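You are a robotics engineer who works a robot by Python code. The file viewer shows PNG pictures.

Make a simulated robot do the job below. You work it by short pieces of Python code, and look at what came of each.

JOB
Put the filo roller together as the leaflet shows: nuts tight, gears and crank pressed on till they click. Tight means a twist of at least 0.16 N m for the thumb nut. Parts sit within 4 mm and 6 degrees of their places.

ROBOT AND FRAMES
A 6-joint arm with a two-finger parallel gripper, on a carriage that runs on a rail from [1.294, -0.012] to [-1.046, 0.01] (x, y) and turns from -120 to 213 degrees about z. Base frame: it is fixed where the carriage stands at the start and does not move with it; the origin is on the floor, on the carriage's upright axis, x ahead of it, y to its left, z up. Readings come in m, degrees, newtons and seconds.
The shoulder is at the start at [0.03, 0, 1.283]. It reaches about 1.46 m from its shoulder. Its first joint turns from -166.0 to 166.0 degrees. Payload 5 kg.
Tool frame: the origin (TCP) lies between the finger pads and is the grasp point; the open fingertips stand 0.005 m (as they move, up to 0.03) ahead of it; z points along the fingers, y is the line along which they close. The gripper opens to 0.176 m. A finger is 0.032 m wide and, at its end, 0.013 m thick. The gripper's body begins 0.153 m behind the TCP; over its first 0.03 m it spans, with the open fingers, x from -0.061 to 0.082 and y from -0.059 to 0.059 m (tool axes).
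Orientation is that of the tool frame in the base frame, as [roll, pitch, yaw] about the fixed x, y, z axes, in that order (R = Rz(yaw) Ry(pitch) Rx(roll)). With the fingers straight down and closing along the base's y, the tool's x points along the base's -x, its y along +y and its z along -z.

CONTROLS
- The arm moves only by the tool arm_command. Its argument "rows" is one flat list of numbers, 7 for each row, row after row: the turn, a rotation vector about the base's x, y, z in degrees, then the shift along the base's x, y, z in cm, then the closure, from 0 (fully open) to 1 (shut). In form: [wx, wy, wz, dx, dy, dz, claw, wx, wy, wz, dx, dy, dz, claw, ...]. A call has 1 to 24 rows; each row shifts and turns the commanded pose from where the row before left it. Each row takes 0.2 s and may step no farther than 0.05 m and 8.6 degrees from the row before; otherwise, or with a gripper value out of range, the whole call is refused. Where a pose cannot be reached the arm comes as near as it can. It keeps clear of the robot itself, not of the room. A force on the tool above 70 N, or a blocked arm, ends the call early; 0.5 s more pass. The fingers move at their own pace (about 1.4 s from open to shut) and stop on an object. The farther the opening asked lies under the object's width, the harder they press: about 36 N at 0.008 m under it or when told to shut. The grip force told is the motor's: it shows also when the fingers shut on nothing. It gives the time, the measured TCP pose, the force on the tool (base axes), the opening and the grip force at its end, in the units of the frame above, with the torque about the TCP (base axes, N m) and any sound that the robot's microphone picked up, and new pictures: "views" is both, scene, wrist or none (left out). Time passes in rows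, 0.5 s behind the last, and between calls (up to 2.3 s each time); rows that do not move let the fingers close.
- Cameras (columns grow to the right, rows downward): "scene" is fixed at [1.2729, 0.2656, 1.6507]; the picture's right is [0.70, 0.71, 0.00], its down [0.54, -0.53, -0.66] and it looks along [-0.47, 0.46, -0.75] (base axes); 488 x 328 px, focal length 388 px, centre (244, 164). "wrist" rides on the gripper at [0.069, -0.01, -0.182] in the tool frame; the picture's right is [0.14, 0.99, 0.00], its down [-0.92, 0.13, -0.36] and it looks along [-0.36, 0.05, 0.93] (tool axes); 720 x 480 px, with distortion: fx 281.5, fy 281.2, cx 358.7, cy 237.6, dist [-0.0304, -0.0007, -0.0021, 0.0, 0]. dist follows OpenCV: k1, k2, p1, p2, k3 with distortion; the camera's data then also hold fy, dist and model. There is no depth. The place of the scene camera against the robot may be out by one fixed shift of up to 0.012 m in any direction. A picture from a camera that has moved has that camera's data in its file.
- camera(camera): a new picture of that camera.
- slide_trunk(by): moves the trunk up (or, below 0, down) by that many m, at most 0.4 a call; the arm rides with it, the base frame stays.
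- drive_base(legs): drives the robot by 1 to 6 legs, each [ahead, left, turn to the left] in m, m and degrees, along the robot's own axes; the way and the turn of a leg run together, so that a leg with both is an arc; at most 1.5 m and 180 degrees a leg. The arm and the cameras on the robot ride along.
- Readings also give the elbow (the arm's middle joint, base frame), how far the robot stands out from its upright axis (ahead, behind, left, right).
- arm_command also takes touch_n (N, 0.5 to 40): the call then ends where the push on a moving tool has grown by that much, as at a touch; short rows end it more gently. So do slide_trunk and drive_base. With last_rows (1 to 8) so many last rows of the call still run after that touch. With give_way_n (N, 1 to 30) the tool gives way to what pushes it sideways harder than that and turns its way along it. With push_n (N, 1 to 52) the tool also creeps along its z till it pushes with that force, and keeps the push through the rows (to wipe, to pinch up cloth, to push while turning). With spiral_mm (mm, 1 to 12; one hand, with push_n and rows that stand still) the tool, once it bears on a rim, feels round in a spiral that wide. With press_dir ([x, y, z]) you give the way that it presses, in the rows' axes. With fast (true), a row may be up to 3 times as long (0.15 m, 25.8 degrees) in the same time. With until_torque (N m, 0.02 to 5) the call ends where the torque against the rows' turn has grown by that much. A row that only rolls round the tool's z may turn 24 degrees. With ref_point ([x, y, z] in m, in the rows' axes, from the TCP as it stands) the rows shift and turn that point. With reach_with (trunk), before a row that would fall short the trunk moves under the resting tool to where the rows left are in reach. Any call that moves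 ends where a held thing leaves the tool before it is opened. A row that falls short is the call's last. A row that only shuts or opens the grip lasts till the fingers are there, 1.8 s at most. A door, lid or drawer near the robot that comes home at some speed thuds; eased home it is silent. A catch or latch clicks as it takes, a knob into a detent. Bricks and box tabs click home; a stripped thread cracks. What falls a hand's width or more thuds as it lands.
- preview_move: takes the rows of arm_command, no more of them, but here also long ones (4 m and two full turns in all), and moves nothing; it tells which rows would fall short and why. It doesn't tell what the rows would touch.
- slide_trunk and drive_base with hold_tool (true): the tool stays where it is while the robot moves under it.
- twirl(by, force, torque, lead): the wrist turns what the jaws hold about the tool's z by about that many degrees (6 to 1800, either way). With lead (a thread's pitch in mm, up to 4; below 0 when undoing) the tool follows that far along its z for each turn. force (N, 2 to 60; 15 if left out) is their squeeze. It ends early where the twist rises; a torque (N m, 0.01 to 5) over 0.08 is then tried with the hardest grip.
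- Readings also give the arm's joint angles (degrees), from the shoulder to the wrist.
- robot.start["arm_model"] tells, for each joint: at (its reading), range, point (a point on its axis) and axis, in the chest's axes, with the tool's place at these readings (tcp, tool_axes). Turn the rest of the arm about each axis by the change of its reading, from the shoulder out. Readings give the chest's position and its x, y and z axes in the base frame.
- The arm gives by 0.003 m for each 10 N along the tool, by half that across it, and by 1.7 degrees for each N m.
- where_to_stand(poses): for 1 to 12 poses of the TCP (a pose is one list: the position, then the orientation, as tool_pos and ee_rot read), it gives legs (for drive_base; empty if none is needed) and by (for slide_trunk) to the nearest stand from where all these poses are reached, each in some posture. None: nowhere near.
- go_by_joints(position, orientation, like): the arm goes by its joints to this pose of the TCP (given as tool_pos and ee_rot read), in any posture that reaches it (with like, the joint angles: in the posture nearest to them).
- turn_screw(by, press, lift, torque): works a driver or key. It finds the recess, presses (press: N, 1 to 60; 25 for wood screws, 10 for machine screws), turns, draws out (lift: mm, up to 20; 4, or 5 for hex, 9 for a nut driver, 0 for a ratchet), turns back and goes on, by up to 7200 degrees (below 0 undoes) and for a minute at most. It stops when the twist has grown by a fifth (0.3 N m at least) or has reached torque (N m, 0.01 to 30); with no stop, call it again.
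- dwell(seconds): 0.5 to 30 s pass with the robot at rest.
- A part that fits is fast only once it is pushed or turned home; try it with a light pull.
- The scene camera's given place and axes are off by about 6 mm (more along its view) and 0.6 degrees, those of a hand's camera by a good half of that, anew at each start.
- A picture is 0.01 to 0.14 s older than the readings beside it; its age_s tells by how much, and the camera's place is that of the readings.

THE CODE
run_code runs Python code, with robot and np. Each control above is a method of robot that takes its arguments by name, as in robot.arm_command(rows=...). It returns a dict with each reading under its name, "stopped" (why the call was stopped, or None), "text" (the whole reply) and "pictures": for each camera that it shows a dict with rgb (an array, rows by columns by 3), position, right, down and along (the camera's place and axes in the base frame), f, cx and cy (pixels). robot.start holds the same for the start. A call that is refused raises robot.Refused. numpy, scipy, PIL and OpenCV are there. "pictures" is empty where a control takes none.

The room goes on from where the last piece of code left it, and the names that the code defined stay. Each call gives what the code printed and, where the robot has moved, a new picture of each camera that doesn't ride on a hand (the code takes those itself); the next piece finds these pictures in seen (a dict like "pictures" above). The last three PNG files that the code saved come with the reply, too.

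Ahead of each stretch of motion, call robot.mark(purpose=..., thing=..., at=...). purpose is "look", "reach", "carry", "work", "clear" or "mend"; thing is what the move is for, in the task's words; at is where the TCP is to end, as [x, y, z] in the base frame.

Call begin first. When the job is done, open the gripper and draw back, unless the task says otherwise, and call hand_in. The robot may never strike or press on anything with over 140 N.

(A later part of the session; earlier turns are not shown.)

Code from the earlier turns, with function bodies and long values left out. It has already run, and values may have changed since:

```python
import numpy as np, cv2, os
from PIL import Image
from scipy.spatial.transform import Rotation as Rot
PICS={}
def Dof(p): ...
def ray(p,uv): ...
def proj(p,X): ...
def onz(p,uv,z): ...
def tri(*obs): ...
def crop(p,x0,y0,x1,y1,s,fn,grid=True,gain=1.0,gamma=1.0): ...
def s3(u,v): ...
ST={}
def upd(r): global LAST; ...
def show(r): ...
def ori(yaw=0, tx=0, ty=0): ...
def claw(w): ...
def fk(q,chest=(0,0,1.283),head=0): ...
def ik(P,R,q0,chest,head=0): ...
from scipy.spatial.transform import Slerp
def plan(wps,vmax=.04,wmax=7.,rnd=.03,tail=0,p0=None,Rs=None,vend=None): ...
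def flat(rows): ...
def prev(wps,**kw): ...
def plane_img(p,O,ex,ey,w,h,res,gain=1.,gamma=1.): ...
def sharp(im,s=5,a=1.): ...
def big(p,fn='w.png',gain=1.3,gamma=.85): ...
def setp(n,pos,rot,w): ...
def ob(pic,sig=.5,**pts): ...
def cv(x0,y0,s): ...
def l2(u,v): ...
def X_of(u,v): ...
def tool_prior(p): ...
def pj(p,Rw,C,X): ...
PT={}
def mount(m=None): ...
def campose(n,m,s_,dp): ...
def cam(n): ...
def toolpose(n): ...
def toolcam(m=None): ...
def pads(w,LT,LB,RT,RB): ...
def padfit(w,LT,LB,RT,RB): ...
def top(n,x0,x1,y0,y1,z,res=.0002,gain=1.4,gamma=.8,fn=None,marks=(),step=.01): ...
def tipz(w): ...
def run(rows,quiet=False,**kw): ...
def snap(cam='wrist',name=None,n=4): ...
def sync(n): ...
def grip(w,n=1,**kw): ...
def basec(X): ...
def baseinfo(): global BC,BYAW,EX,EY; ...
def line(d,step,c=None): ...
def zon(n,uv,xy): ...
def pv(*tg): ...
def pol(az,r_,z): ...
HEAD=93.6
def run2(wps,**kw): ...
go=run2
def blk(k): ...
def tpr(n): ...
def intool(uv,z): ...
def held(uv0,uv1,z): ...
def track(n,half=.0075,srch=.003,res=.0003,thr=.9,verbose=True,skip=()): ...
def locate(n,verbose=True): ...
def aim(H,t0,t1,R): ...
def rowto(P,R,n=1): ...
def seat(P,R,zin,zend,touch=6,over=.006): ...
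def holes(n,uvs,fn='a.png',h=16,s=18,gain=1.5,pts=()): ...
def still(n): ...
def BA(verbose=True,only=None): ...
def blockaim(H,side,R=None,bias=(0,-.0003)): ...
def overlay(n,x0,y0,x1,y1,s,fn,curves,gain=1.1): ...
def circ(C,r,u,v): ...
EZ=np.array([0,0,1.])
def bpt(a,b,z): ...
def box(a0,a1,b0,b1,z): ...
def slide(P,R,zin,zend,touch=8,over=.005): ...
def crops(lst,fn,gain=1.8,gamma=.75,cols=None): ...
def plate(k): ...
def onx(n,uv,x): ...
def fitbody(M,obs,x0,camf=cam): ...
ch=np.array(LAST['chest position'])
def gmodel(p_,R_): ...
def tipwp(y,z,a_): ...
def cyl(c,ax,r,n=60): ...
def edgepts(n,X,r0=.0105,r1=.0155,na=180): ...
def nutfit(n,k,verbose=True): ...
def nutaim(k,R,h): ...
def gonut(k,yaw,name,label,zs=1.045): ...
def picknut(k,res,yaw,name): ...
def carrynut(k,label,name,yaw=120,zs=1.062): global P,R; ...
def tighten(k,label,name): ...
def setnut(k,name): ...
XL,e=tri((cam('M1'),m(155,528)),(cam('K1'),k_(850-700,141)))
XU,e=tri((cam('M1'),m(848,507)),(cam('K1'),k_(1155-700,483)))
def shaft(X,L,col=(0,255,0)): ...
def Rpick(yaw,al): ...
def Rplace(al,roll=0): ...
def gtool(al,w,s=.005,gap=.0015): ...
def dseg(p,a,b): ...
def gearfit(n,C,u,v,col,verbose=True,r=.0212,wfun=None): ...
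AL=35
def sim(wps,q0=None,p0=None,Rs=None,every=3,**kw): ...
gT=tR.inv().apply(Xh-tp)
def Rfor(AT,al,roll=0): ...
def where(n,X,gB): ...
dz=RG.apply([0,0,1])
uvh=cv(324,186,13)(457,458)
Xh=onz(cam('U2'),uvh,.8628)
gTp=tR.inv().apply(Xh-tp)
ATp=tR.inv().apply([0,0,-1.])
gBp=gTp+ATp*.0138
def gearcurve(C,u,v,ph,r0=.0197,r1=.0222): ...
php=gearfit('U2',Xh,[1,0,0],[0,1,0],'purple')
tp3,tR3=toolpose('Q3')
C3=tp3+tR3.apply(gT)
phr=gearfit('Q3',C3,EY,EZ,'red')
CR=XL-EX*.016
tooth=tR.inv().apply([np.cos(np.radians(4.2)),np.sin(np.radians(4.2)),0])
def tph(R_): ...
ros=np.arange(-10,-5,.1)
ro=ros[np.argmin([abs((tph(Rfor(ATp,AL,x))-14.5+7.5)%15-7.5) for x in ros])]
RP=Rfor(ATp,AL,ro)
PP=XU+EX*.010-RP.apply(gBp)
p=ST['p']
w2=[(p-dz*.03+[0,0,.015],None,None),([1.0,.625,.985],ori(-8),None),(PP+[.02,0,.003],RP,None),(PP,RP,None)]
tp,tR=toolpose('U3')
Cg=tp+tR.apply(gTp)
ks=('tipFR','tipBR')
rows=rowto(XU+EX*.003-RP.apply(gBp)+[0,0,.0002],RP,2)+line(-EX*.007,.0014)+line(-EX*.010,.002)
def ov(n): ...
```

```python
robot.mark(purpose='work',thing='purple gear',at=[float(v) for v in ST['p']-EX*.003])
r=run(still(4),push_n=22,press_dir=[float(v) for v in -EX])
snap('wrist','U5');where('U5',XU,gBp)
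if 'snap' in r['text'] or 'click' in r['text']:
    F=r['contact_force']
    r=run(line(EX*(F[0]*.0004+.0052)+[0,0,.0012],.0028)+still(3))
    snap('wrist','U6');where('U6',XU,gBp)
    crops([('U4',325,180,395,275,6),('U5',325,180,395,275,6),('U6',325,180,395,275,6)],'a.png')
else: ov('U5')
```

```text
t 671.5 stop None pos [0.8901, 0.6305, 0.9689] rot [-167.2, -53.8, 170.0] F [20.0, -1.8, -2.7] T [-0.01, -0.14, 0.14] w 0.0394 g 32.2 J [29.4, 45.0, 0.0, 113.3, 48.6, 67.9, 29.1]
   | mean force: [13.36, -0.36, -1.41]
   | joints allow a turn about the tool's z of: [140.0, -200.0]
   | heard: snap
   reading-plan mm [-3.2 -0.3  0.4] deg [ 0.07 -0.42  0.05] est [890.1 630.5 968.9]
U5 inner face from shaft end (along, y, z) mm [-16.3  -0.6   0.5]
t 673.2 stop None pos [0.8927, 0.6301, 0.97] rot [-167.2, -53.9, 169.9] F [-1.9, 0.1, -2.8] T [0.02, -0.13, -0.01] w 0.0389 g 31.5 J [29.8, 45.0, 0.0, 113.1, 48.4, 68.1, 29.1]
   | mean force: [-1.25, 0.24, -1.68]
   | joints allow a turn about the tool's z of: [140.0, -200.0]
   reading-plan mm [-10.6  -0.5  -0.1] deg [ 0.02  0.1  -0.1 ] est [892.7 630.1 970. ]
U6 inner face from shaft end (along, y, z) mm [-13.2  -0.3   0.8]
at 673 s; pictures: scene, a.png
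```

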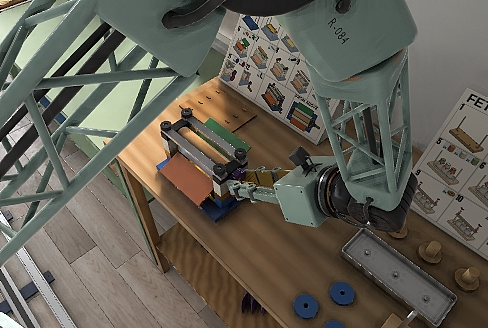

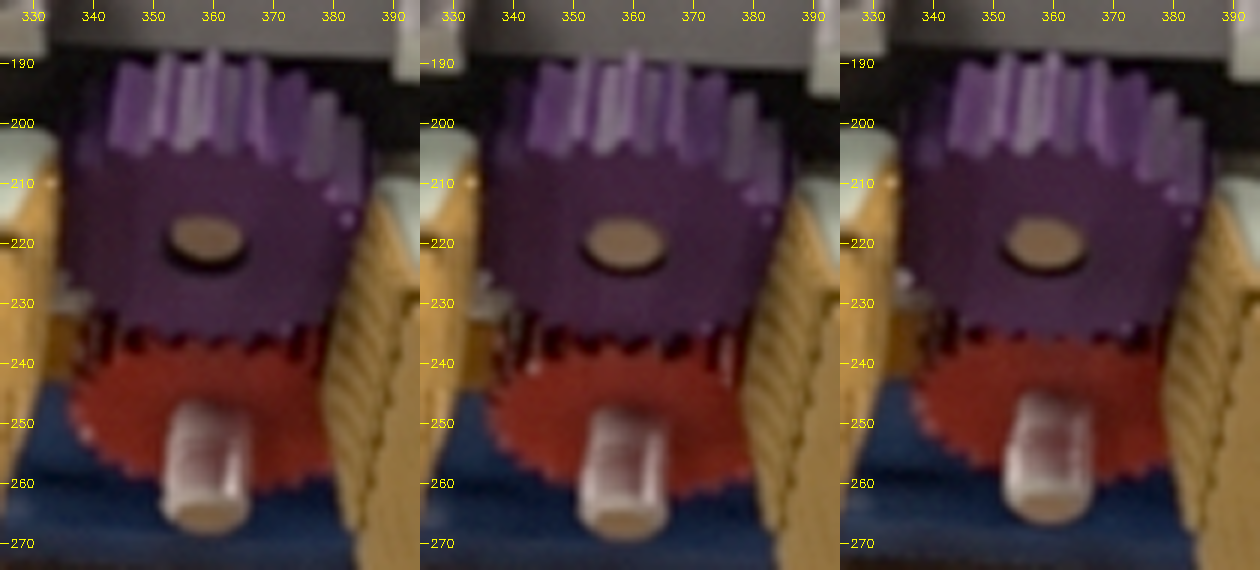

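```python
r=run(line(EX*.0022+[0,0,-.0005],.003)+still(3))
snap('wrist','U7');where('U7',XU,gBp)
crops([('U6',325,180,395,275,6),('U7',325,180,395,275,6)],'a.png')
j=cv(400,130,7)
hub=[onz(cam('J2'),j(251,690),z) for z in(.863,.865,.867)];print(np.array(hub)*1e3)
print(tri((cam('J2'),j(251,690)),(cam('K3'),(25.5,74.5))),tri((cam('J2'),j(251,690)),(cam('F1'),(363,375))))
ims=[top('J2',1.02,1.08,.755,.845,z,res=.00015,gain=3,marks=[PT['crank']]) for z in(.857,.865,.899)]
Image.fromarray(np.hstack(ims)).save('b.png')
crops([('F1',300,345,385,395,8),('K3',0,20,70,95,7)],'c.png',gain=3.5)
```

```text
t 674.1 stop None pos [0.8977, 0.6302, 0.9703] rot [-167.0, -54.2, 169.8] F [-0.3, -0.6, -0.3] T [-0.02, -0.01, 0.02] w 0.0389 g 31.4 J [30.1, 45.2, 0.0, 112.9, 48.2, 68.4, 29.0]
   | mean force: [-0.95, 0.48, -0.81]
   | joints allow a turn about the tool's z of: [140.0, -200.0]
   | heard: pop
   reading-plan mm [2.8 0.1 0.8] deg [-0.06  0.32  0.06] est [895.6 630.1 969.7]
U7 inner face from shaft end (along, y, z) mm [-9.5 -0.1  0.9]
[[1045.95141456  819.40598241  863.        ]
 [1046.6016434   818.78035346  865.        ]
 [1047.25187224  818.15472451  867.        ]]
(array([1.04643853, 0.81832394, 0.86369133]), [0.8, 0.8]) (array([1.04595746, 0.81925954, 0.86302672]), [0.1, 0.1])
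at 674 s; pictures: scene, a.png, b.png, c.png
```

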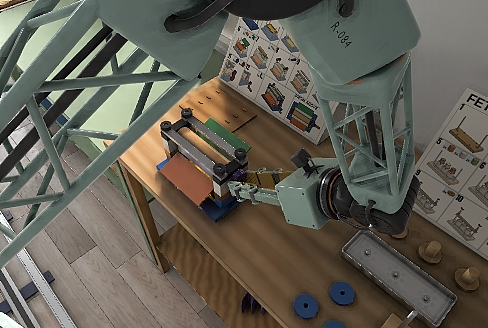

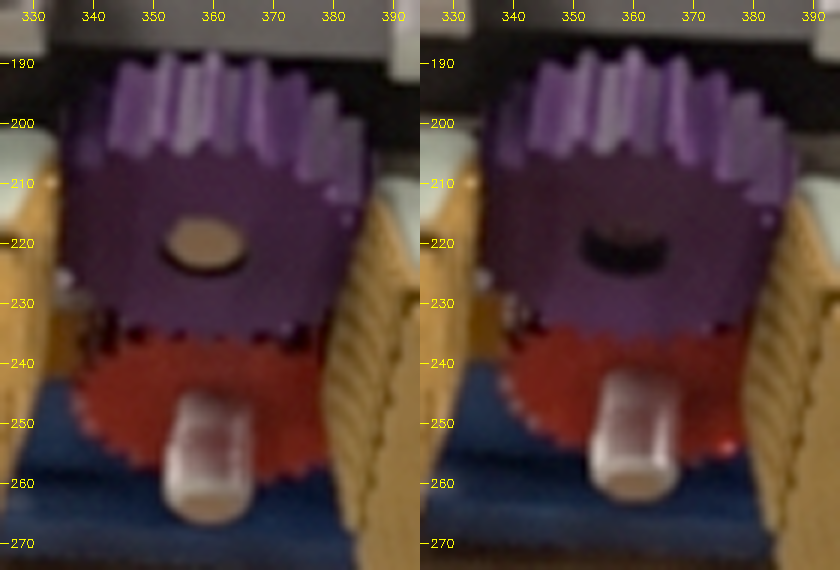

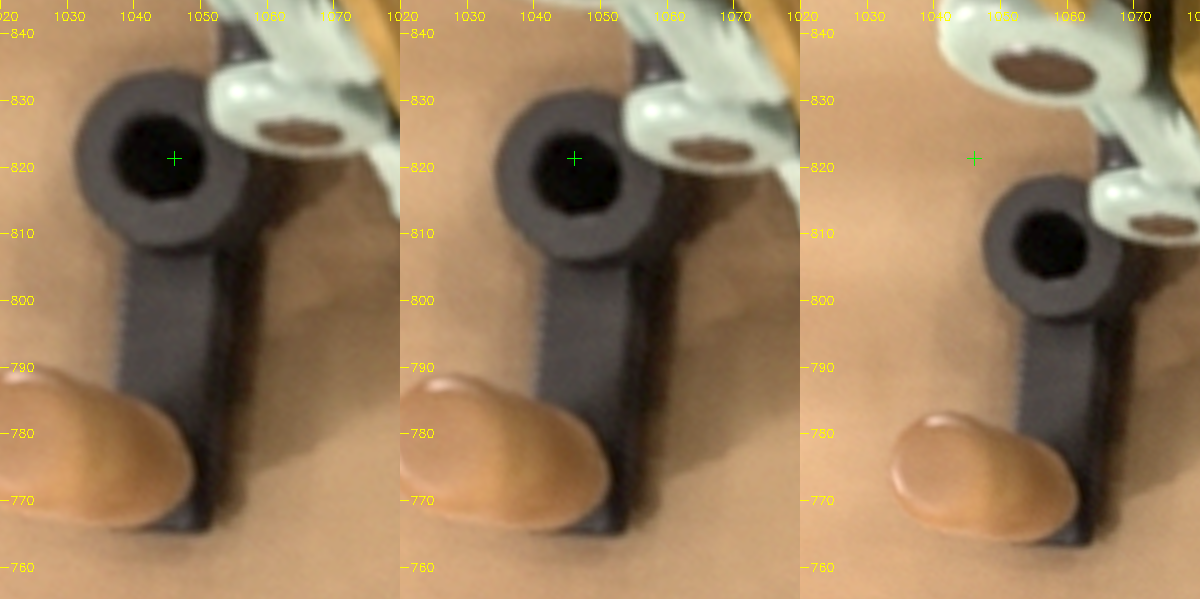

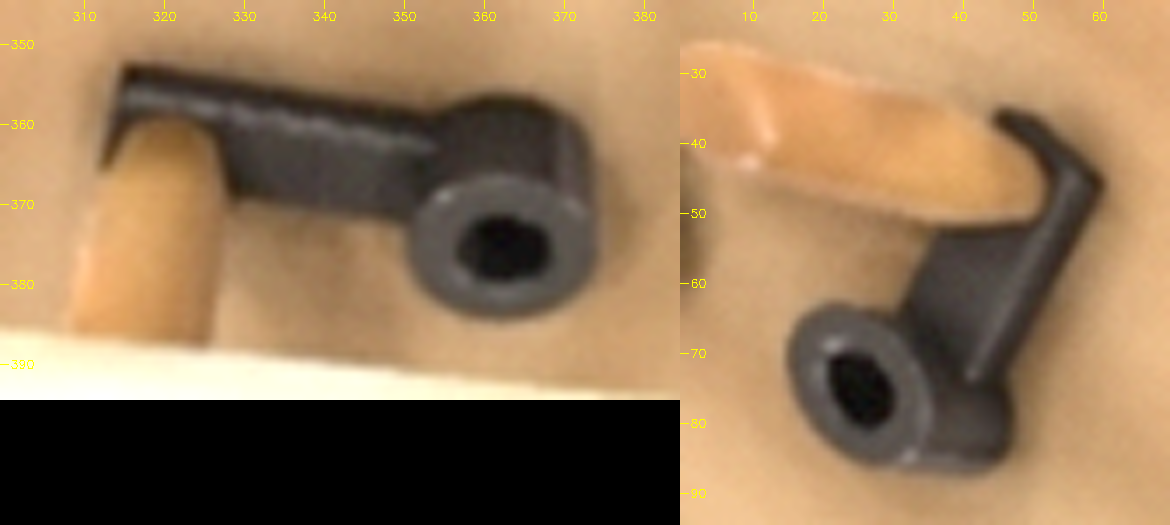

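```python
sync('U7')
robot.mark(purpose='mend',thing='purple gear',at=[float(v) for v in XU-EX*.016-RP.apply(gBp)])
rows=rowto(XU+EX*.003-RP.apply(gBp)+[0,0,.0003],RP,4)
r=run(rows);snap('wrist','U8');where('U8',XU,gBp)
rows=line(-EX*.007,.0018)+line(-EX*.010,.0025)
r=run(rows,touch_n=7);snap('wrist','U9');o=where('U9',XU,gBp)
if o[0]<-.010:
    r=run(still(8),push_n=28,press_dir=[float(v) for v in -EX])
    snap('wrist','U10');where('U10',XU,gBp)
    crops([('U5',325,150,395,275,6),('U9',325,150,395,275,6),('U10',325,150,395,275,6)],'a.png')
```

```text
t 675.2 stop None pos [0.9104, 0.6298, 0.969] rot [-167.0, -54.8, 169.8] F [0.4, -0.6, 0.2] T [0.06, 0.02, -0.03] w 0.0389 g 31.8 J [31.2, 45.8, 0.0, 112.1, 47.7, 69.5, 28.7]
   | joints allow a turn about the tool's z of: [140.0, -200.0]
   reading-plan mm [-0.1 -1.4  0.5] deg [ 0.15  0.51 -0.01] est [910.5 630.8 968.6]
U8 inner face from shaft end (along, y, z) mm [ 3.3 -0.2  0.1]
t 677.1 stop None pos [0.8942, 0.6305, 0.9689] rot [-166.9, -54.7, 169.8] F [1.6, 0.1, 0.1] T [0.01, -0.07, 0.04] w 0.0389 g 31.2 J [29.9, 45.5, 0.0, 113.0, 48.7, 68.7, 28.7]
   | joints allow a turn about the tool's z of: [140.0, -200.0]
   reading-plan mm [ 0.7 -0.2  0.3] deg [0.03 0.3  0.07] est [893.7 630.6 968.7]
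U9 inner face from shaft end (along, y, z) mm [-13.6   0.1  -0.6]
t 678.9 stop None pos [0.8906, 0.6316, 0.9694] rot [-167.2, -54.1, 170.3] F [29.4, -2.6, -3.5] T [0.04, -0.23, 0.25] w 0.0389 g 31.5 J [29.4, 45.1, 0.0, 113.1, 48.6, 68.2, 28.9]
   | mean force: [21.48, -1.72, -2.13]
   | joints allow a turn about the tool's z of: [140.0, -200.0]
   | heard: snap
   reading-plan mm [-3.1  1.   0.7] deg [ 0.09 -0.4   0.31] est [890.6 631.6 969.4]
U10 inner face from shaft end (along, y, z) mm [-16.4   0.5   0.3]
at 679 s; pictures: scene, a.png
```

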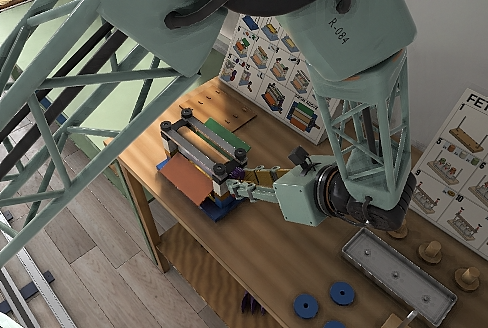

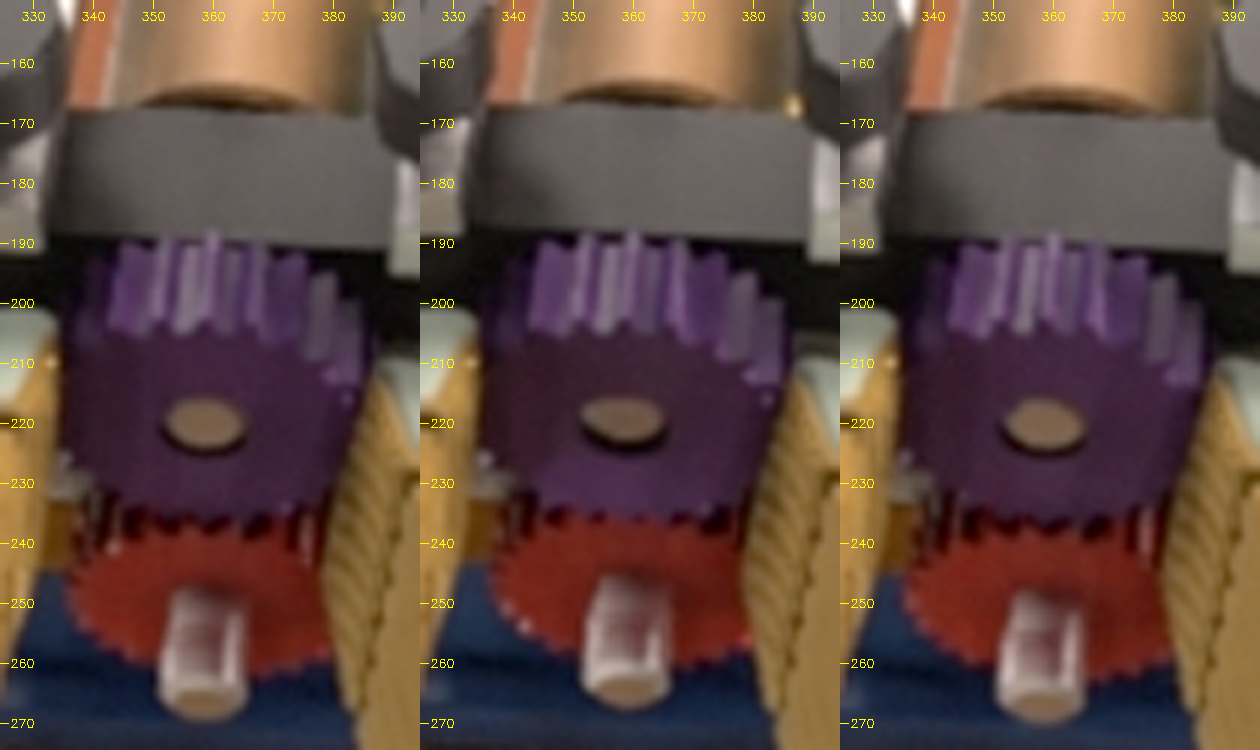

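```python
robot.mark(purpose='work',thing='purple gear',at=[float(v) for v in ST['p']+EX*.003])
r=run(line(EX*.0145+[0,0,.0002],.003)+still(3))
def meanF(r):
    import re
    return np.array(eval(re.search(r'mean force: (\[.*?\])',r['text']).group(1)))
for i in range(4):
    if meanF(r)[0]<-3.2 or 'pop' in r['text']: break
    r=run(line(EX*.0012,.003)+still(3))
snap('wrist','U11');where('U11',XU,gBp)
crops([('U10',325,150,395,275,6),('U11',325,150,395,275,6)],'a.png')
```

```text
t 680.6 stop None pos [0.8949, 0.6312, 0.9676] rot [-166.8, -54.6, 169.6] F [-3.2, -1.0, -0.6] T [-0.03, -0.02, 0.07] w 0.0389 g 32.1 J [30.0, 45.5, 0.0, 112.8, 48.6, 68.8, 28.8]
   | mean force: [-2.01, -0.17, 0.25]
   | joints allow a turn about the tool's z of: [140.0, -200.0]
   reading-plan mm [-10.2  -0.5  -2. ] deg [-0.14  0.53 -0.37] est [894.9 631.2 967.6]
t 681.5 stop None pos [0.8949, 0.6311, 0.9676] rot [-166.8, -54.6, 169.5] F [-4.5, 0.8, 1.1] T [0.02, 0.0, -0.06] w 0.0389 g 31.9 J [30.0, 45.5, 0.0, 112.9, 48.7, 68.8, 28.8]
   | mean force: [-4.06, 0.34, 0.82]
   | joints allow a turn about the tool's z of: [140.0, -200.0]
   reading-plan mm [-1.2 -0.1  0. ] deg [ 0.   0.  -0.1] est [895.8 631.2 967.6]
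U11 inner face from shaft end (along, y, z) mm [-12.3   0.9  -0.2]
at 682 s; pictures: scene, a.png
```

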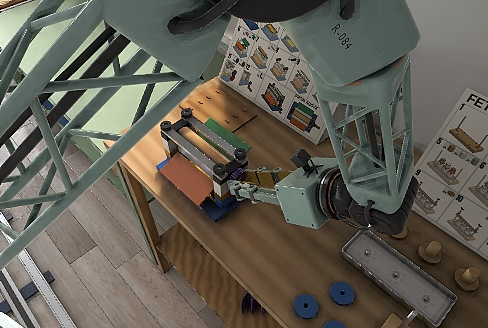

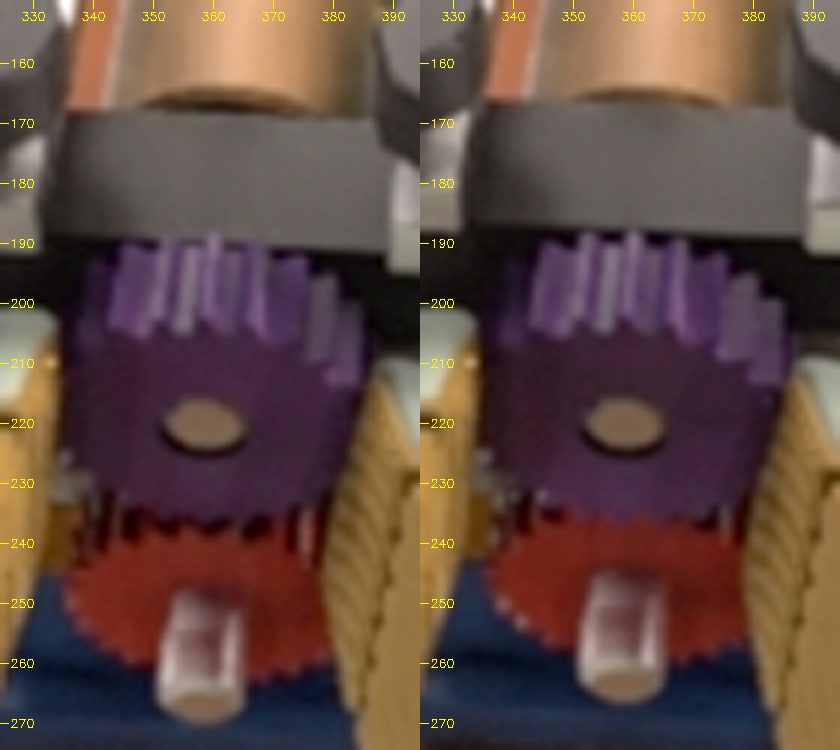

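```python
for i in range(2):
    r=run(line(EX*.001,.003)+still(3))
    if meanF(r)[0]<-6.8 or 'pop' in r['text']: break
snap('wrist','U12');where('U12',XU,gBp)
crops([('U11',325,150,395,275,6),('U12',325,150,395,275,6)],'a.png')
```

```text
t 682.4 stop None pos [0.8978, 0.6305, 0.9698] rot [-166.9, -54.8, 169.6] F [-0.8, -0.1, 0.1] T [0.0, -0.01, 0.0] w 0.0389 g 31.0 J [30.2, 45.6, 0.0, 112.7, 48.4, 69.0, 28.8]
   | mean force: [-0.01, -0.06, -0.27]
   | joints allow a turn about the tool's z of: [140.0, -200.0]
   | heard: pop
   reading-plan mm [ 1.  -0.7  2.2] deg [ 0.09  0.19 -0.06] est [897.  631.  968.2]
U12 inner face from shaft end (along, y, z) mm [-9.8  0.8  0.1]
at 682 s; pictures: scene, a.png
```

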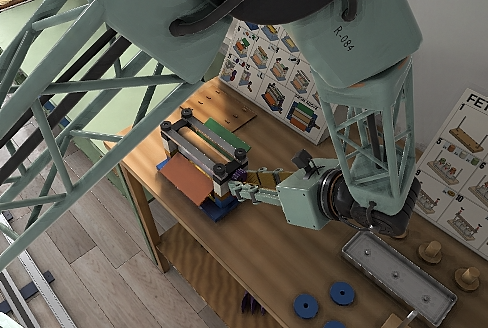

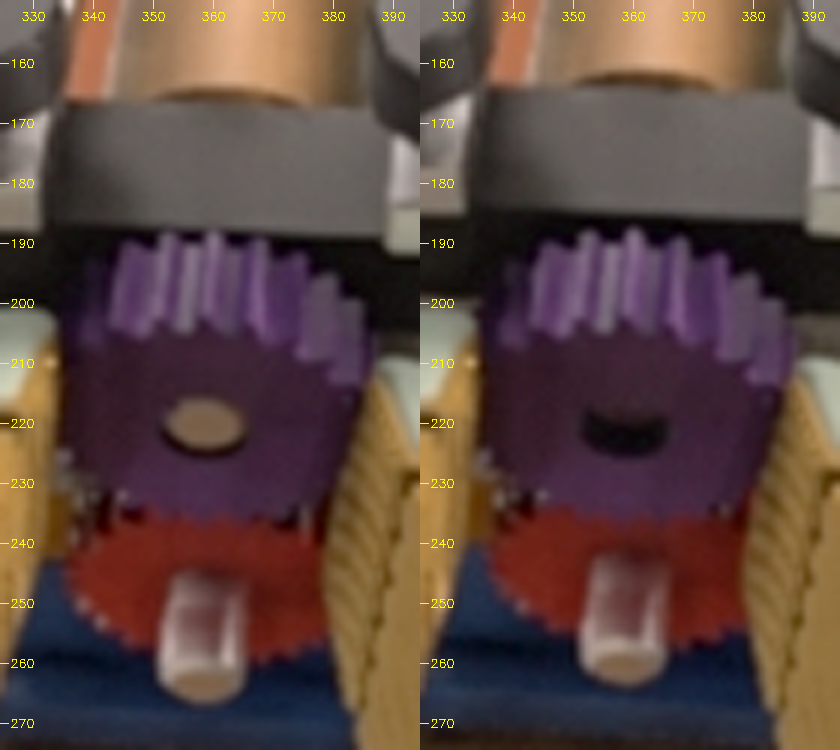

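```python
sync('U12')
robot.mark(purpose='mend',thing='purple gear',at=[float(v) for v in XU-EX*.016-RP.apply(gBp)])
rows=rowto(XU+EX*.002-RP.apply(gBp)+[0,0,.0003],RP,4)+line(-EX*.006,.002)+line(-EX*.010,.0025)
r=run(rows,touch_n=7);snap('wrist','U13');o=where('U13',XU,gBp)
if o[0]<-.010:
    r=run(still(6),push_n=22,press_dir=[float(v) for v in -EX])
    snap('wrist','U14');where('U14',XU,gBp)
    if 'snap' in r['text']:
        robot.mark(purpose='work',thing='purple gear',at=[float(v) for v in ST['p']+EX*.003])
        r=run(line(EX*.0115,.003)+still(3))
        for i in range(4):
            if meanF(r)[0]<-1.5 or 'pop' in r['text']: break
            r=run(line(EX*.001,.003)+still(3))
        snap('wrist','U15');where('U15',XU,gBp)
        crops([('U14',325,150,395,275,6),('U15',325,150,395,275,6)],'a.png')
```

```text
t 685.1 stop None pos [0.8929, 0.6298, 0.9683] rot [-166.4, -54.3, 169.3] F [2.0, -0.3, -0.7] T [-0.05, -0.02, 0.03] w 0.0389 g 31.5 J [29.8, 45.3, 0.0, 113.1, 48.5, 68.5, 29.2]
   | joints allow a turn about the tool's z of: [140.0, -200.0]
   reading-plan mm [-0.6 -1.2 -0.2] deg [-0.29  0.09 -0.02] est [893.4 630.7 968.4]
U13 inner face from shaft end (along, y, z) mm [-13.8  -0.3   0.1]
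t 686.5 stop None pos [0.8905, 0.6303, 0.969] rot [-166.8, -54.0, 169.4] F [23.0, -0.8, -2.9] T [-0.03, -0.13, 0.04] w 0.0389 g 32.2 J [29.5, 45.0, 0.0, 113.3, 48.7, 68.0, 29.3]
   | mean force: [15.47, 0.09, -1.64]
   | joints allow a turn about the tool's z of: [140.0, -200.0]
   | heard: snap
   reading-plan mm [-2.9 -0.4  0.6] deg [-0.04 -0.27 -0.24] est [890.5 630.3 969. ]
U14 inner face from shaft end (along, y, z) mm [-16.5  -0.4   0.9]
t 688.0 stop None pos [0.8926, 0.6289, 0.969] rot [-166.8, -54.0, 169.4] F [-2.5, 0.3, 0.8] T [0.05, 0.03, -0.08] w 0.0389 g 31.8 J [29.8, 45.1, 0.0, 113.3, 48.6, 68.2, 29.2]
   | mean force: [-1.69, 1.85, 0.45]
   | joints allow a turn about the tool's z of: [140.0, -200.0]
   reading-plan mm [-9.4 -1.5  0. ] deg [-0.  0.  0.] est [892.6 628.9 969. ]
U15 inner face from shaft end (along, y, z) mm [-14.5  -1.3   0.5]
at 688 s; pictures: scene, a.png
```

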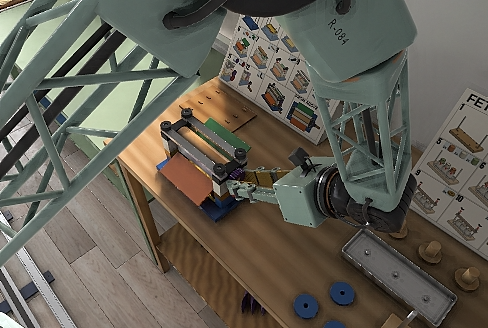

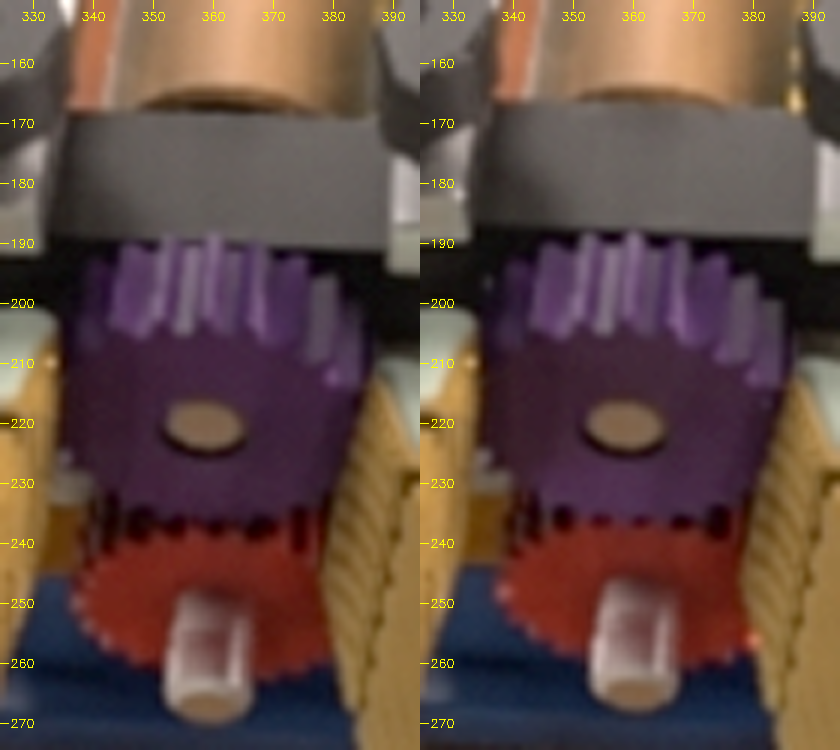

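```python
sync('U15')
PT['crank']=np.array([1.0462,.8191,.8635]);armdir=np.array([-.03,-1,0]);armdir/=np.linalg.norm(armdir)
ALc=32;gc,Ac=gtool(ALc,.024,s=.005)
for yaw in(-75,-80,-85,-90):
    RG=Rpick(yaw,ALc);PG=np.r_[PT['crank'][:2],.849]-RG.apply(gc);q,e=ik(PG,RG,[15,60,0,70,-10,80,160],ch,HEAD)
    bT=RG.inv().apply(armdir);b=Rplace(ALc).apply(bT);print(yaw,PG.round(3),q,e,'arm at roll 0',b.round(3),fk(q,ch,HEAD)[2][5].round(3))
RG=Rpick(-84,ALc);PG=np.r_[PT['crank'][:2],.849]-RG.apply(gc);dz=RG.apply([0,0,1]);p=ST['p'];d0=ST['R'].apply([0,0,1])
w1=[(p-d0*.04+[0,0,.005],None,claw(.052)),([1.0,.73,.99],Rot.from_euler('y',8,degrees=True)*Rot.from_euler('x',-12,degrees=True)*ori(-48),claw(.045)),(PG-dz*.06,RG,claw(.038)),(PG-dz*.024,RG,claw(.038))]
e1=sim(w1,vmax=.035,wmax=7.5,rnd=.025,vend=.2,every=2)
```

```text
-75 [1.044 0.826 0.884] [ 12.2  61.2   0.   67.8 -12.4  81.  161.6] 0.0 arm at roll 0 [ 0.002 -0.288 -0.958] [0.999 0.996 1.166]
-80 [1.045 0.826 0.884] [ 13.1  61.7   0.   66.5 -10.3  82.4 164.7] 0.0 arm at roll 0 [ 0.001 -0.203 -0.979] [1.015 0.999 1.167]
-85 [1.046 0.826 0.884] [ 13.9  62.2   0.   65.4  -8.1  83.5 167.8] 0.0 arm at roll 0 [ 0.001 -0.117 -0.993] [1.029 1.002 1.166]
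-90 [1.046 0.826 0.884] [ 14.8  62.5   0.   64.6  -5.9  84.4 171. ] 0.0 arm at roll 0 [ 0.   -0.03 -1.  ] [1.046 1.003 1.166]
0 [0.904 0.631 0.978] [ 30.6  44.7   0.  112.5  47.7  69.2  29.9] 0.0 dq 1 post 0.176
2 [0.931 0.642 0.995] [ 31.1  41.9   0.  110.9  44.5  67.3  38.7] 0.0 dq 8 post 0.201
4 [0.95  0.665 0.994] [ 28.6  39.1   0.  109.3  39.   60.2  56. ] 0.0 dq 9 post 0.255
6 [0.967 0.687 0.993] [ 25.1  37.5   0.  106.8  29.9  55.1  76.1] 0.0 dq 10 post 0.311
8 [0.984 0.709 0.991] [ 21.3  37.7   0.  102.9  17.9  53.7  98.3] 0.0 dq 11 post 0.363
10 [1.001 0.737 0.986] [ 17.5  40.2   0.   96.6   5.4  57.  120.1] 0.0 dq 11 post 0.415
12 [1.014 0.773 0.971] [ 15.4  45.8   0.   87.1  -1.2  65.2 138.3] 0.0 dq 9 post 0.452
14 [1.028 0.816 0.953] [ 14.   53.3   0.   74.3  -5.5  76.6 153.7] 0.0 dq 7 post 0.494
16 [1.041 0.851 0.933] [ 13.3  61.3   0.   60.3  -8.   88.8 165.6] 0.0 dq 6 post 0.535
18 [1.044 0.842 0.91 ] [ 13.5  62.1   0.   61.8  -8.4  87.1 166.8] 0.0 dq 2 post 0.522
19 [1.044 0.839 0.904] [ 13.6  62.1   0.   62.7  -8.4  86.2 166.9] 0.0 dq 1 post 0.516
rows 20 min post 0.176
at 688 s; pictures: none, as the robot has not moved
```

```python
o1,d1=ray(cam('U1'),(418.0,385));o2,d2=ray(cam('S15'),(414.0,310.2))
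t=np.linalg.solve(np.array([d1[:2],-d2[:2]]).T,(o2-o1)[:2]);print(o1+d1*t[0],o2+d2*t[1])
POST=o2+d2*t[1]
for al in(30,32,35):
  for ro in(0,4,8):
    Rr=Rplace(al,ro);gg,_=gtool(al,.024);Pp=XL+EX*.009-Rr.apply(gg);q,e=ik(Pp,Rr,[30,50,0,110,50,70,15],ch,HEAD);W=fk(q,ch,HEAD)[2][5];print(al,ro,W.round(3),'%.3f'%dseg(W,POST,POST-[0,0,.2]))
crop(PICS['U1'],380,280,460,410,6,'a.png',True,1.8,.8)
```

```text
[1.29555862 0.59327339 0.96753485] [1.29555862 0.59327339 1.05619647]
30 0 [1.221 0.633 1.091] 0.091
30 4 [1.221 0.621 1.091] 0.086
30 8 [1.222 0.608 1.089] 0.082
32 0 [1.215 0.632 1.102] 0.100
32 4 [1.216 0.62  1.101] 0.095
32 8 [1.215 0.607 1.1  ] 0.092
35 0 [1.205 0.632 1.118] 0.116
35 4 [1.206 0.618 1.117] 0.112
35 8 [1.205 0.604 1.116] 0.109
at 688 s; pictures: a.png
```

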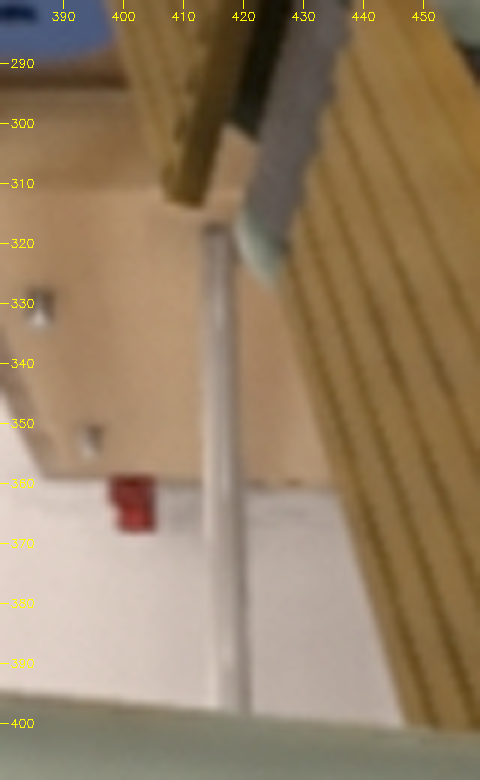

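```python
ALc=33;gc,Ac=gtool(ALc,.024,s=.005)
RG=Rpick(-86,ALc);PG=np.r_[PT['crank'][:2],.849]-RG.apply(gc);dz=RG.apply([0,0,1]);d0=ST['R'].apply([0,0,1])
robot.mark(purpose='clear',thing='purple gear',at=[float(v) for v in ST['p']-d0*.04])
r=run([[0,0,0,-.06,.05,0,claw(.052)]]+[[0]*6+[claw(.052)]]*2);
snap('wrist','U16');crop(PICS['U16'],315,170,405,280,8,'b.png',True,1.8,.8)
if r['width']>.048:
    p=ST['p']
    robot.mark(purpose='reach',thing='crank',at=list(map(float,PG)))
    w1=[(p-d0*.04+[0,0,.005],None,claw(.052)),([1.0,.73,.99],Rot.from_euler('y',8,degrees=True)*Rot.from_euler('x',-12,degrees=True)*ori(-48),claw(.045)),(PG-dz*.024+[0,0,.035],RG,claw(.038)),(PG-dz*.024,RG,claw(.038))]
    r=go(w1,vmax=.035,wmax=7.5,rnd=.025,vend=.2)
    snap('wrist','V1');big(PICS['V1'],gain=1.8)
    X=PT['crank'];top('V1',X[0]-.03,X[0]+.03,X[1]-.07,X[1]+.03,X[2],res=.00015,gain=3,marks=[X],fn='a.png');print(tpr('V1'))
```

```text
t 689.2 stop None pos [0.8939, 0.6301, 0.9689] rot [-166.8, -54.0, 169.4] F [0.2, -0.3, 0.6] T [0.0, -0.01, -0.02] w 0.0523 g 0.0 J [29.8, 45.1, 0.0, 113.1, 48.5, 68.2, 29.2]
   | mean force: [0.26, 0.22, -0.01]
   | joints allow a turn about the tool's z of: [140.0, -200.0]
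   reading-plan mm [1.5 0.  0.1] deg [ 0.03 -0.02 -0.02] est [892.8 630.1 968.8]
t 693.9 stop None pos [1.0458, 0.8386, 0.9035] rot [-179.6, 33.2, 94.3] F [-0.7, 0.7, 0.0] T [0.0, 0.02, 0.0] w 0.0384 g 0.2 J [13.9, 63.1, 0.0, 60.9, -7.6, 88.5, 167.9]
   | joints allow a turn about the tool's z of: [0.0, -340.0]
   reading-plan mm [ 1.  -1.  -0.3] deg [-0.22  0.32  0.08] est [1045.   839.3  903.7]
(array([1045.6,  839.8,  903.5]), array([-85.15, -33.04,  -2.48]))
at 694 s; pictures: scene, b.png, w.png, a.png
```

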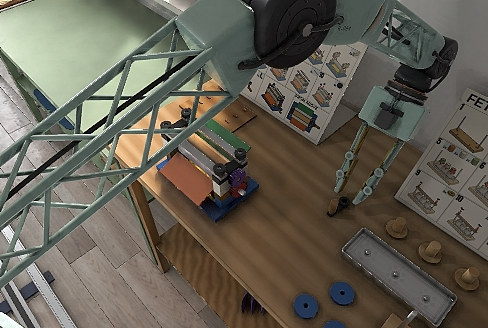

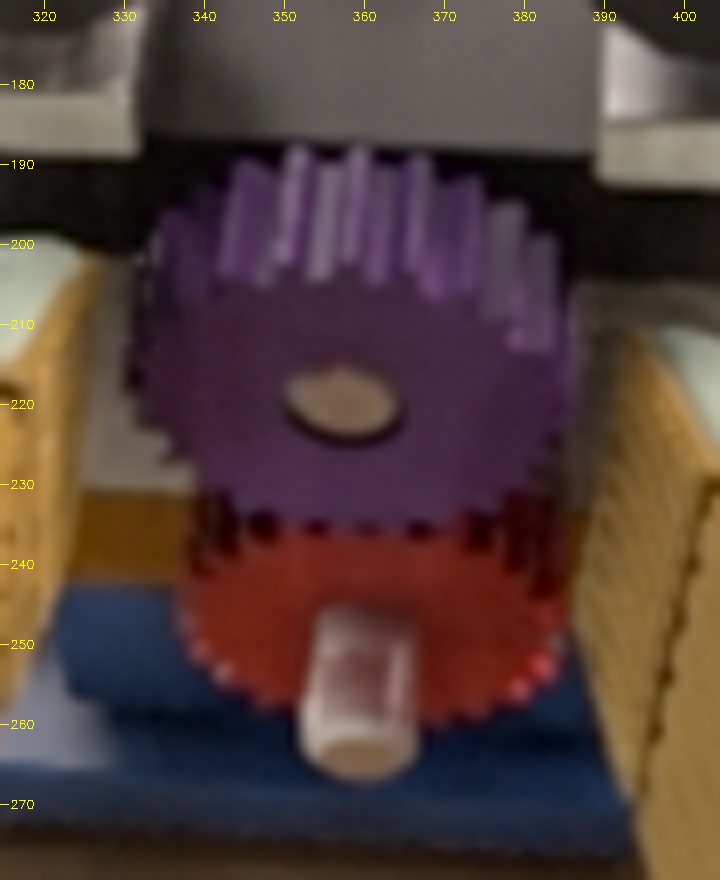

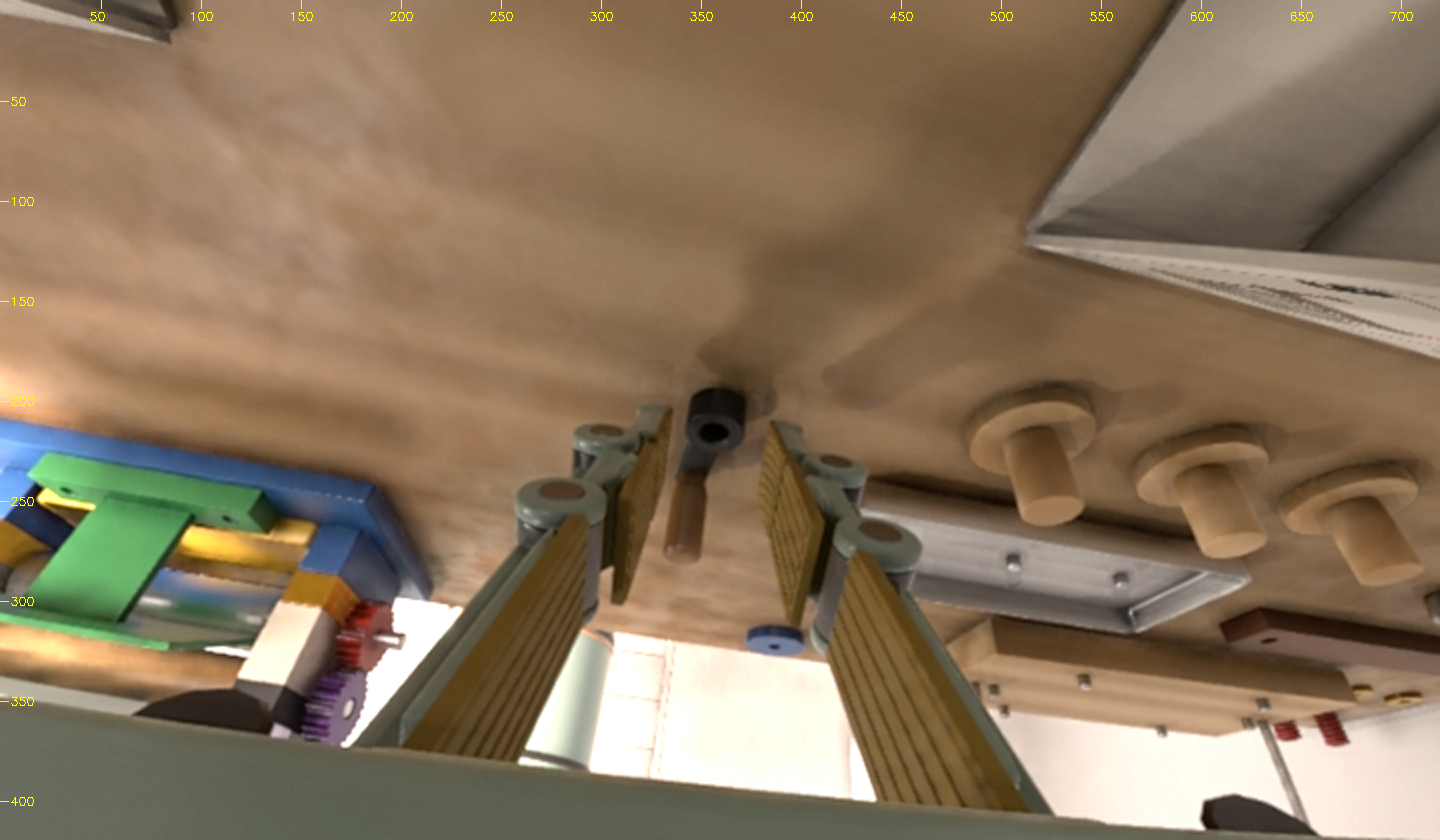

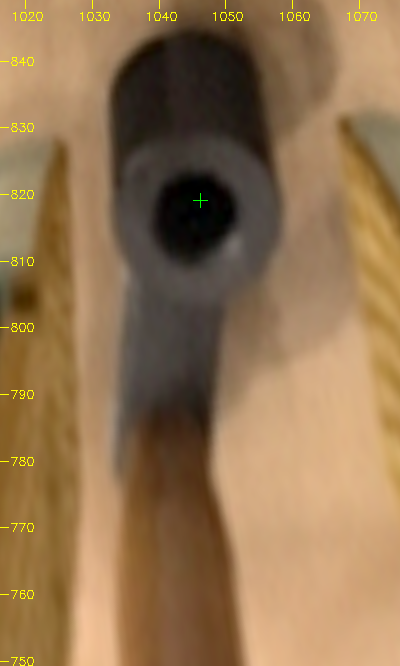

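```python
uv=proj(cam('V1'),np.array([1.0453,.8168,.8635]));X,e=tri((cam('V1'),uv),(cam('J2'),j(251,690)),(cam('F1'),(362.5,375.3)));print(X,e)
sync('V1')
Xc=onz(cam('V1'),uv,.865);print(Xc)
PG=np.r_[Xc[:2],.849]-RG.apply(gc)
rows=rowto(PG-dz*.010,RG,2)+line(dz*.010,.0034)
r=run(rows,touch_n=6,quiet=True);print(r['stopped'],r['contact_force'])
r=grip(.012)
snap('wrist','V2');sync('V2');print(tpr('V2'))
holes('V2',[(357,222)],gain=4,h=30,s=14,pts=[Xc],fn='a.png');big(PICS['V2'],gain=1.8)
```

```text
[1.04561482 0.81858203 0.86429148] [0.7, 0.9, 0.4]
[1.04511444 0.81857425 0.865     ]
None [-0.2, 0.6, 0.8]
t 696.2 stop None pos [1.0453, 0.8253, 0.8849] rot [179.9, 32.8, 94.1] F [-0.5, -0.2, 0.0] T [0.02, 0.0, -0.02] w 0.0258 g 35.1 J [13.8, 62.6, 0.0, 64.6, -7.9, 84.8, 168.6]
   | mean force: [0.15, 0.28, 0.35]
   | joints allow a turn about the tool's z of: [0.0, -340.0]
   reading-plan mm [ 0.6 -0.6  1. ] deg [ 0.15 -0.05  0.12] est [1044.9  825.7  884.2]
(array([1044.6,  826.1,  883.6]), array([-85.12, -32.75,  -2.73]))
at 696 s; pictures: scene, a.png, w.png
```

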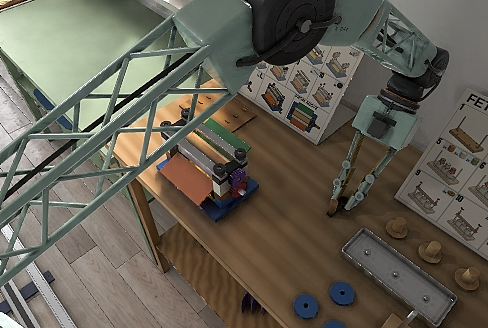

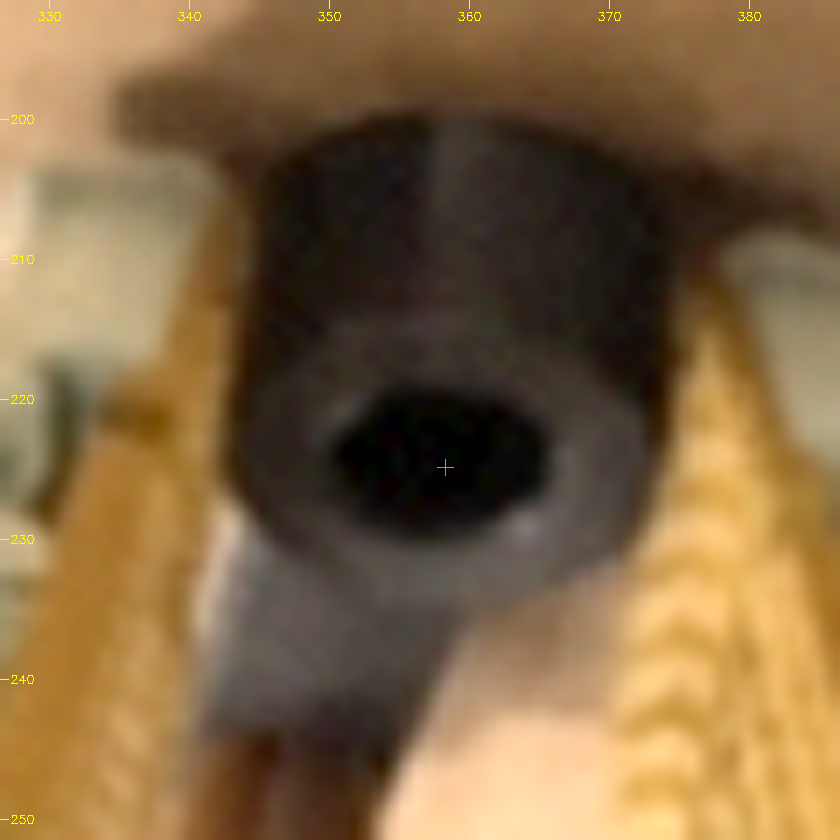

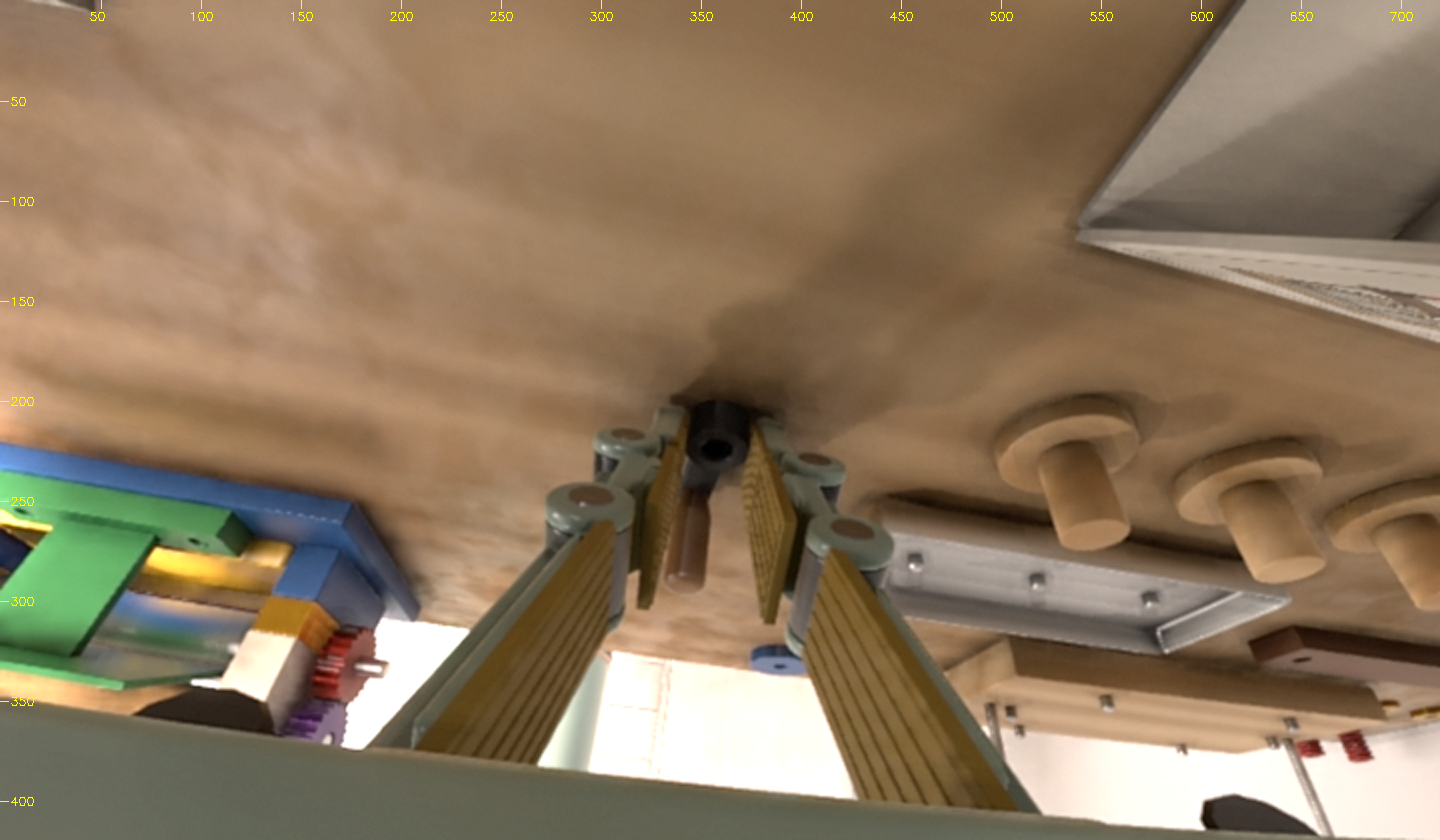

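```python
tp,tR=toolpose('V2')
uvh=cv(327,192,14)(442,462);Xh=onz(cam('V2'),uvh,.8648)
Hh=onz(cam('V2'),(342.3,289.3),.899);print(Xh,Hh,np.degrees(np.arctan2(*(Hh-Xh)[1::-1])))
gTc=tR.inv().apply(Xh-tp);ATc=tR.inv().apply([0,0,-1.]);gBc=gTc+ATc*.0158;hT=tR.inv().apply(Hh-tp);print(gTc*1e3,gBc*1e3,gc*1e3)
b=Hh-Xh;b[2]=0;bT=tR.inv().apply(b/np.linalg.norm(b))
b0=Rfor(ATc,ALc,0).apply(bT);ro=np.degrees(np.arctan2(-np.dot(b0,EY),-b0[2]));print('roll',ro)
RP=Rfor(ATc,ALc,ro);print(RP.apply(bT),RP.apply(ATc));PP=XL+EX*.009-RP.apply(gBc)
p=ST['p'];dz=ST['R'].apply([0,0,1])
Rm=Slerp([0,1],Rot.concatenate([ST['R'],RP]))
w2=[(p+[0,.004,.04],None,None),([1.005,.73,.995],Rm(.5),None),(PP+[.006,.004,.035],RP,None),(PP,RP,None)]
e2=sim(w2,vmax=.032,wmax=7,rnd=.025,vend=.22,every=2)
```

```text
[1.04490461 0.81868358 0.8648    ] [1.04273156 0.77239652 0.899     ] -92.68789985928277
[ 3.93828665 -0.25484291 19.82387798] [12.50863521 -0.27964571 33.09747999] [12.62360571  0.         33.12369937]
roll 6.788944245972397
[ 4.39073134e-09  3.11582486e-11 -1.00000000e+00] [-9.99974822e-01 -7.09619957e-03 -4.39084180e-09]
0 [1.045 0.827 0.896] [ 13.9  62.2   0.   64.1  -7.9  85.8 168.4] 0.0 dq 1 post 0.506
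2 [1.041 0.821 0.929] [ 14.4  57.6   0.   68.9  -6.4  81.9 163.2] 0.0 dq 5 post 0.497
4 [1.032 0.798 0.947] [ 15.8  50.7   0.   80.1  -2.2  70.4 150.7] 0.0 dq 6 post 0.457
6 [1.023 0.775 0.963] [ 17.9  45.2   0.   89.2   4.   61.1 135.5] 0.0 dq 8 post 0.417
8 [1.014 0.753 0.979] [ 20.7  40.9   0.   96.5  12.6  54.6 117.4] 0.0 dq 9 post 0.378
10 [1.004 0.731 0.99 ] [ 23.9  38.1   0.  102.5  23.2  51.2  96.6] 0.0 dq 11 post 0.339
12 [0.991 0.709 0.988] [ 27.   37.5   0.  107.5  34.5  50.5  74.4] 0.0 dq 11 post 0.292
14 [0.976 0.688 0.98 ] [ 30.1  38.6   0.  111.3  44.2  52.9  52.9] 0.0 dq 10 post 0.240
16 [0.961 0.666 0.972] [ 32.7  41.    0.  113.6  50.4  57.9  33.9] 0.0 dq 9 post 0.189
18 [0.946 0.644 0.964] [ 34.7  44.3   0.  114.8  53.4  64.   17.5] 0.0 dq 8 post 0.139
20 [0.936 0.632 0.945] [ 35.3  47.5   0.  115.   54.4  66.6   8.7] 0.0 dq 2 post 0.107
22 [0.933 0.63  0.926] [ 35.2  49.    0.  115.4  55.2  65.5   7.1] 0.0 dq 1 post 0.097
rows 23 min post 0.097
at 696 s; pictures: none, as the robot has not moved
```

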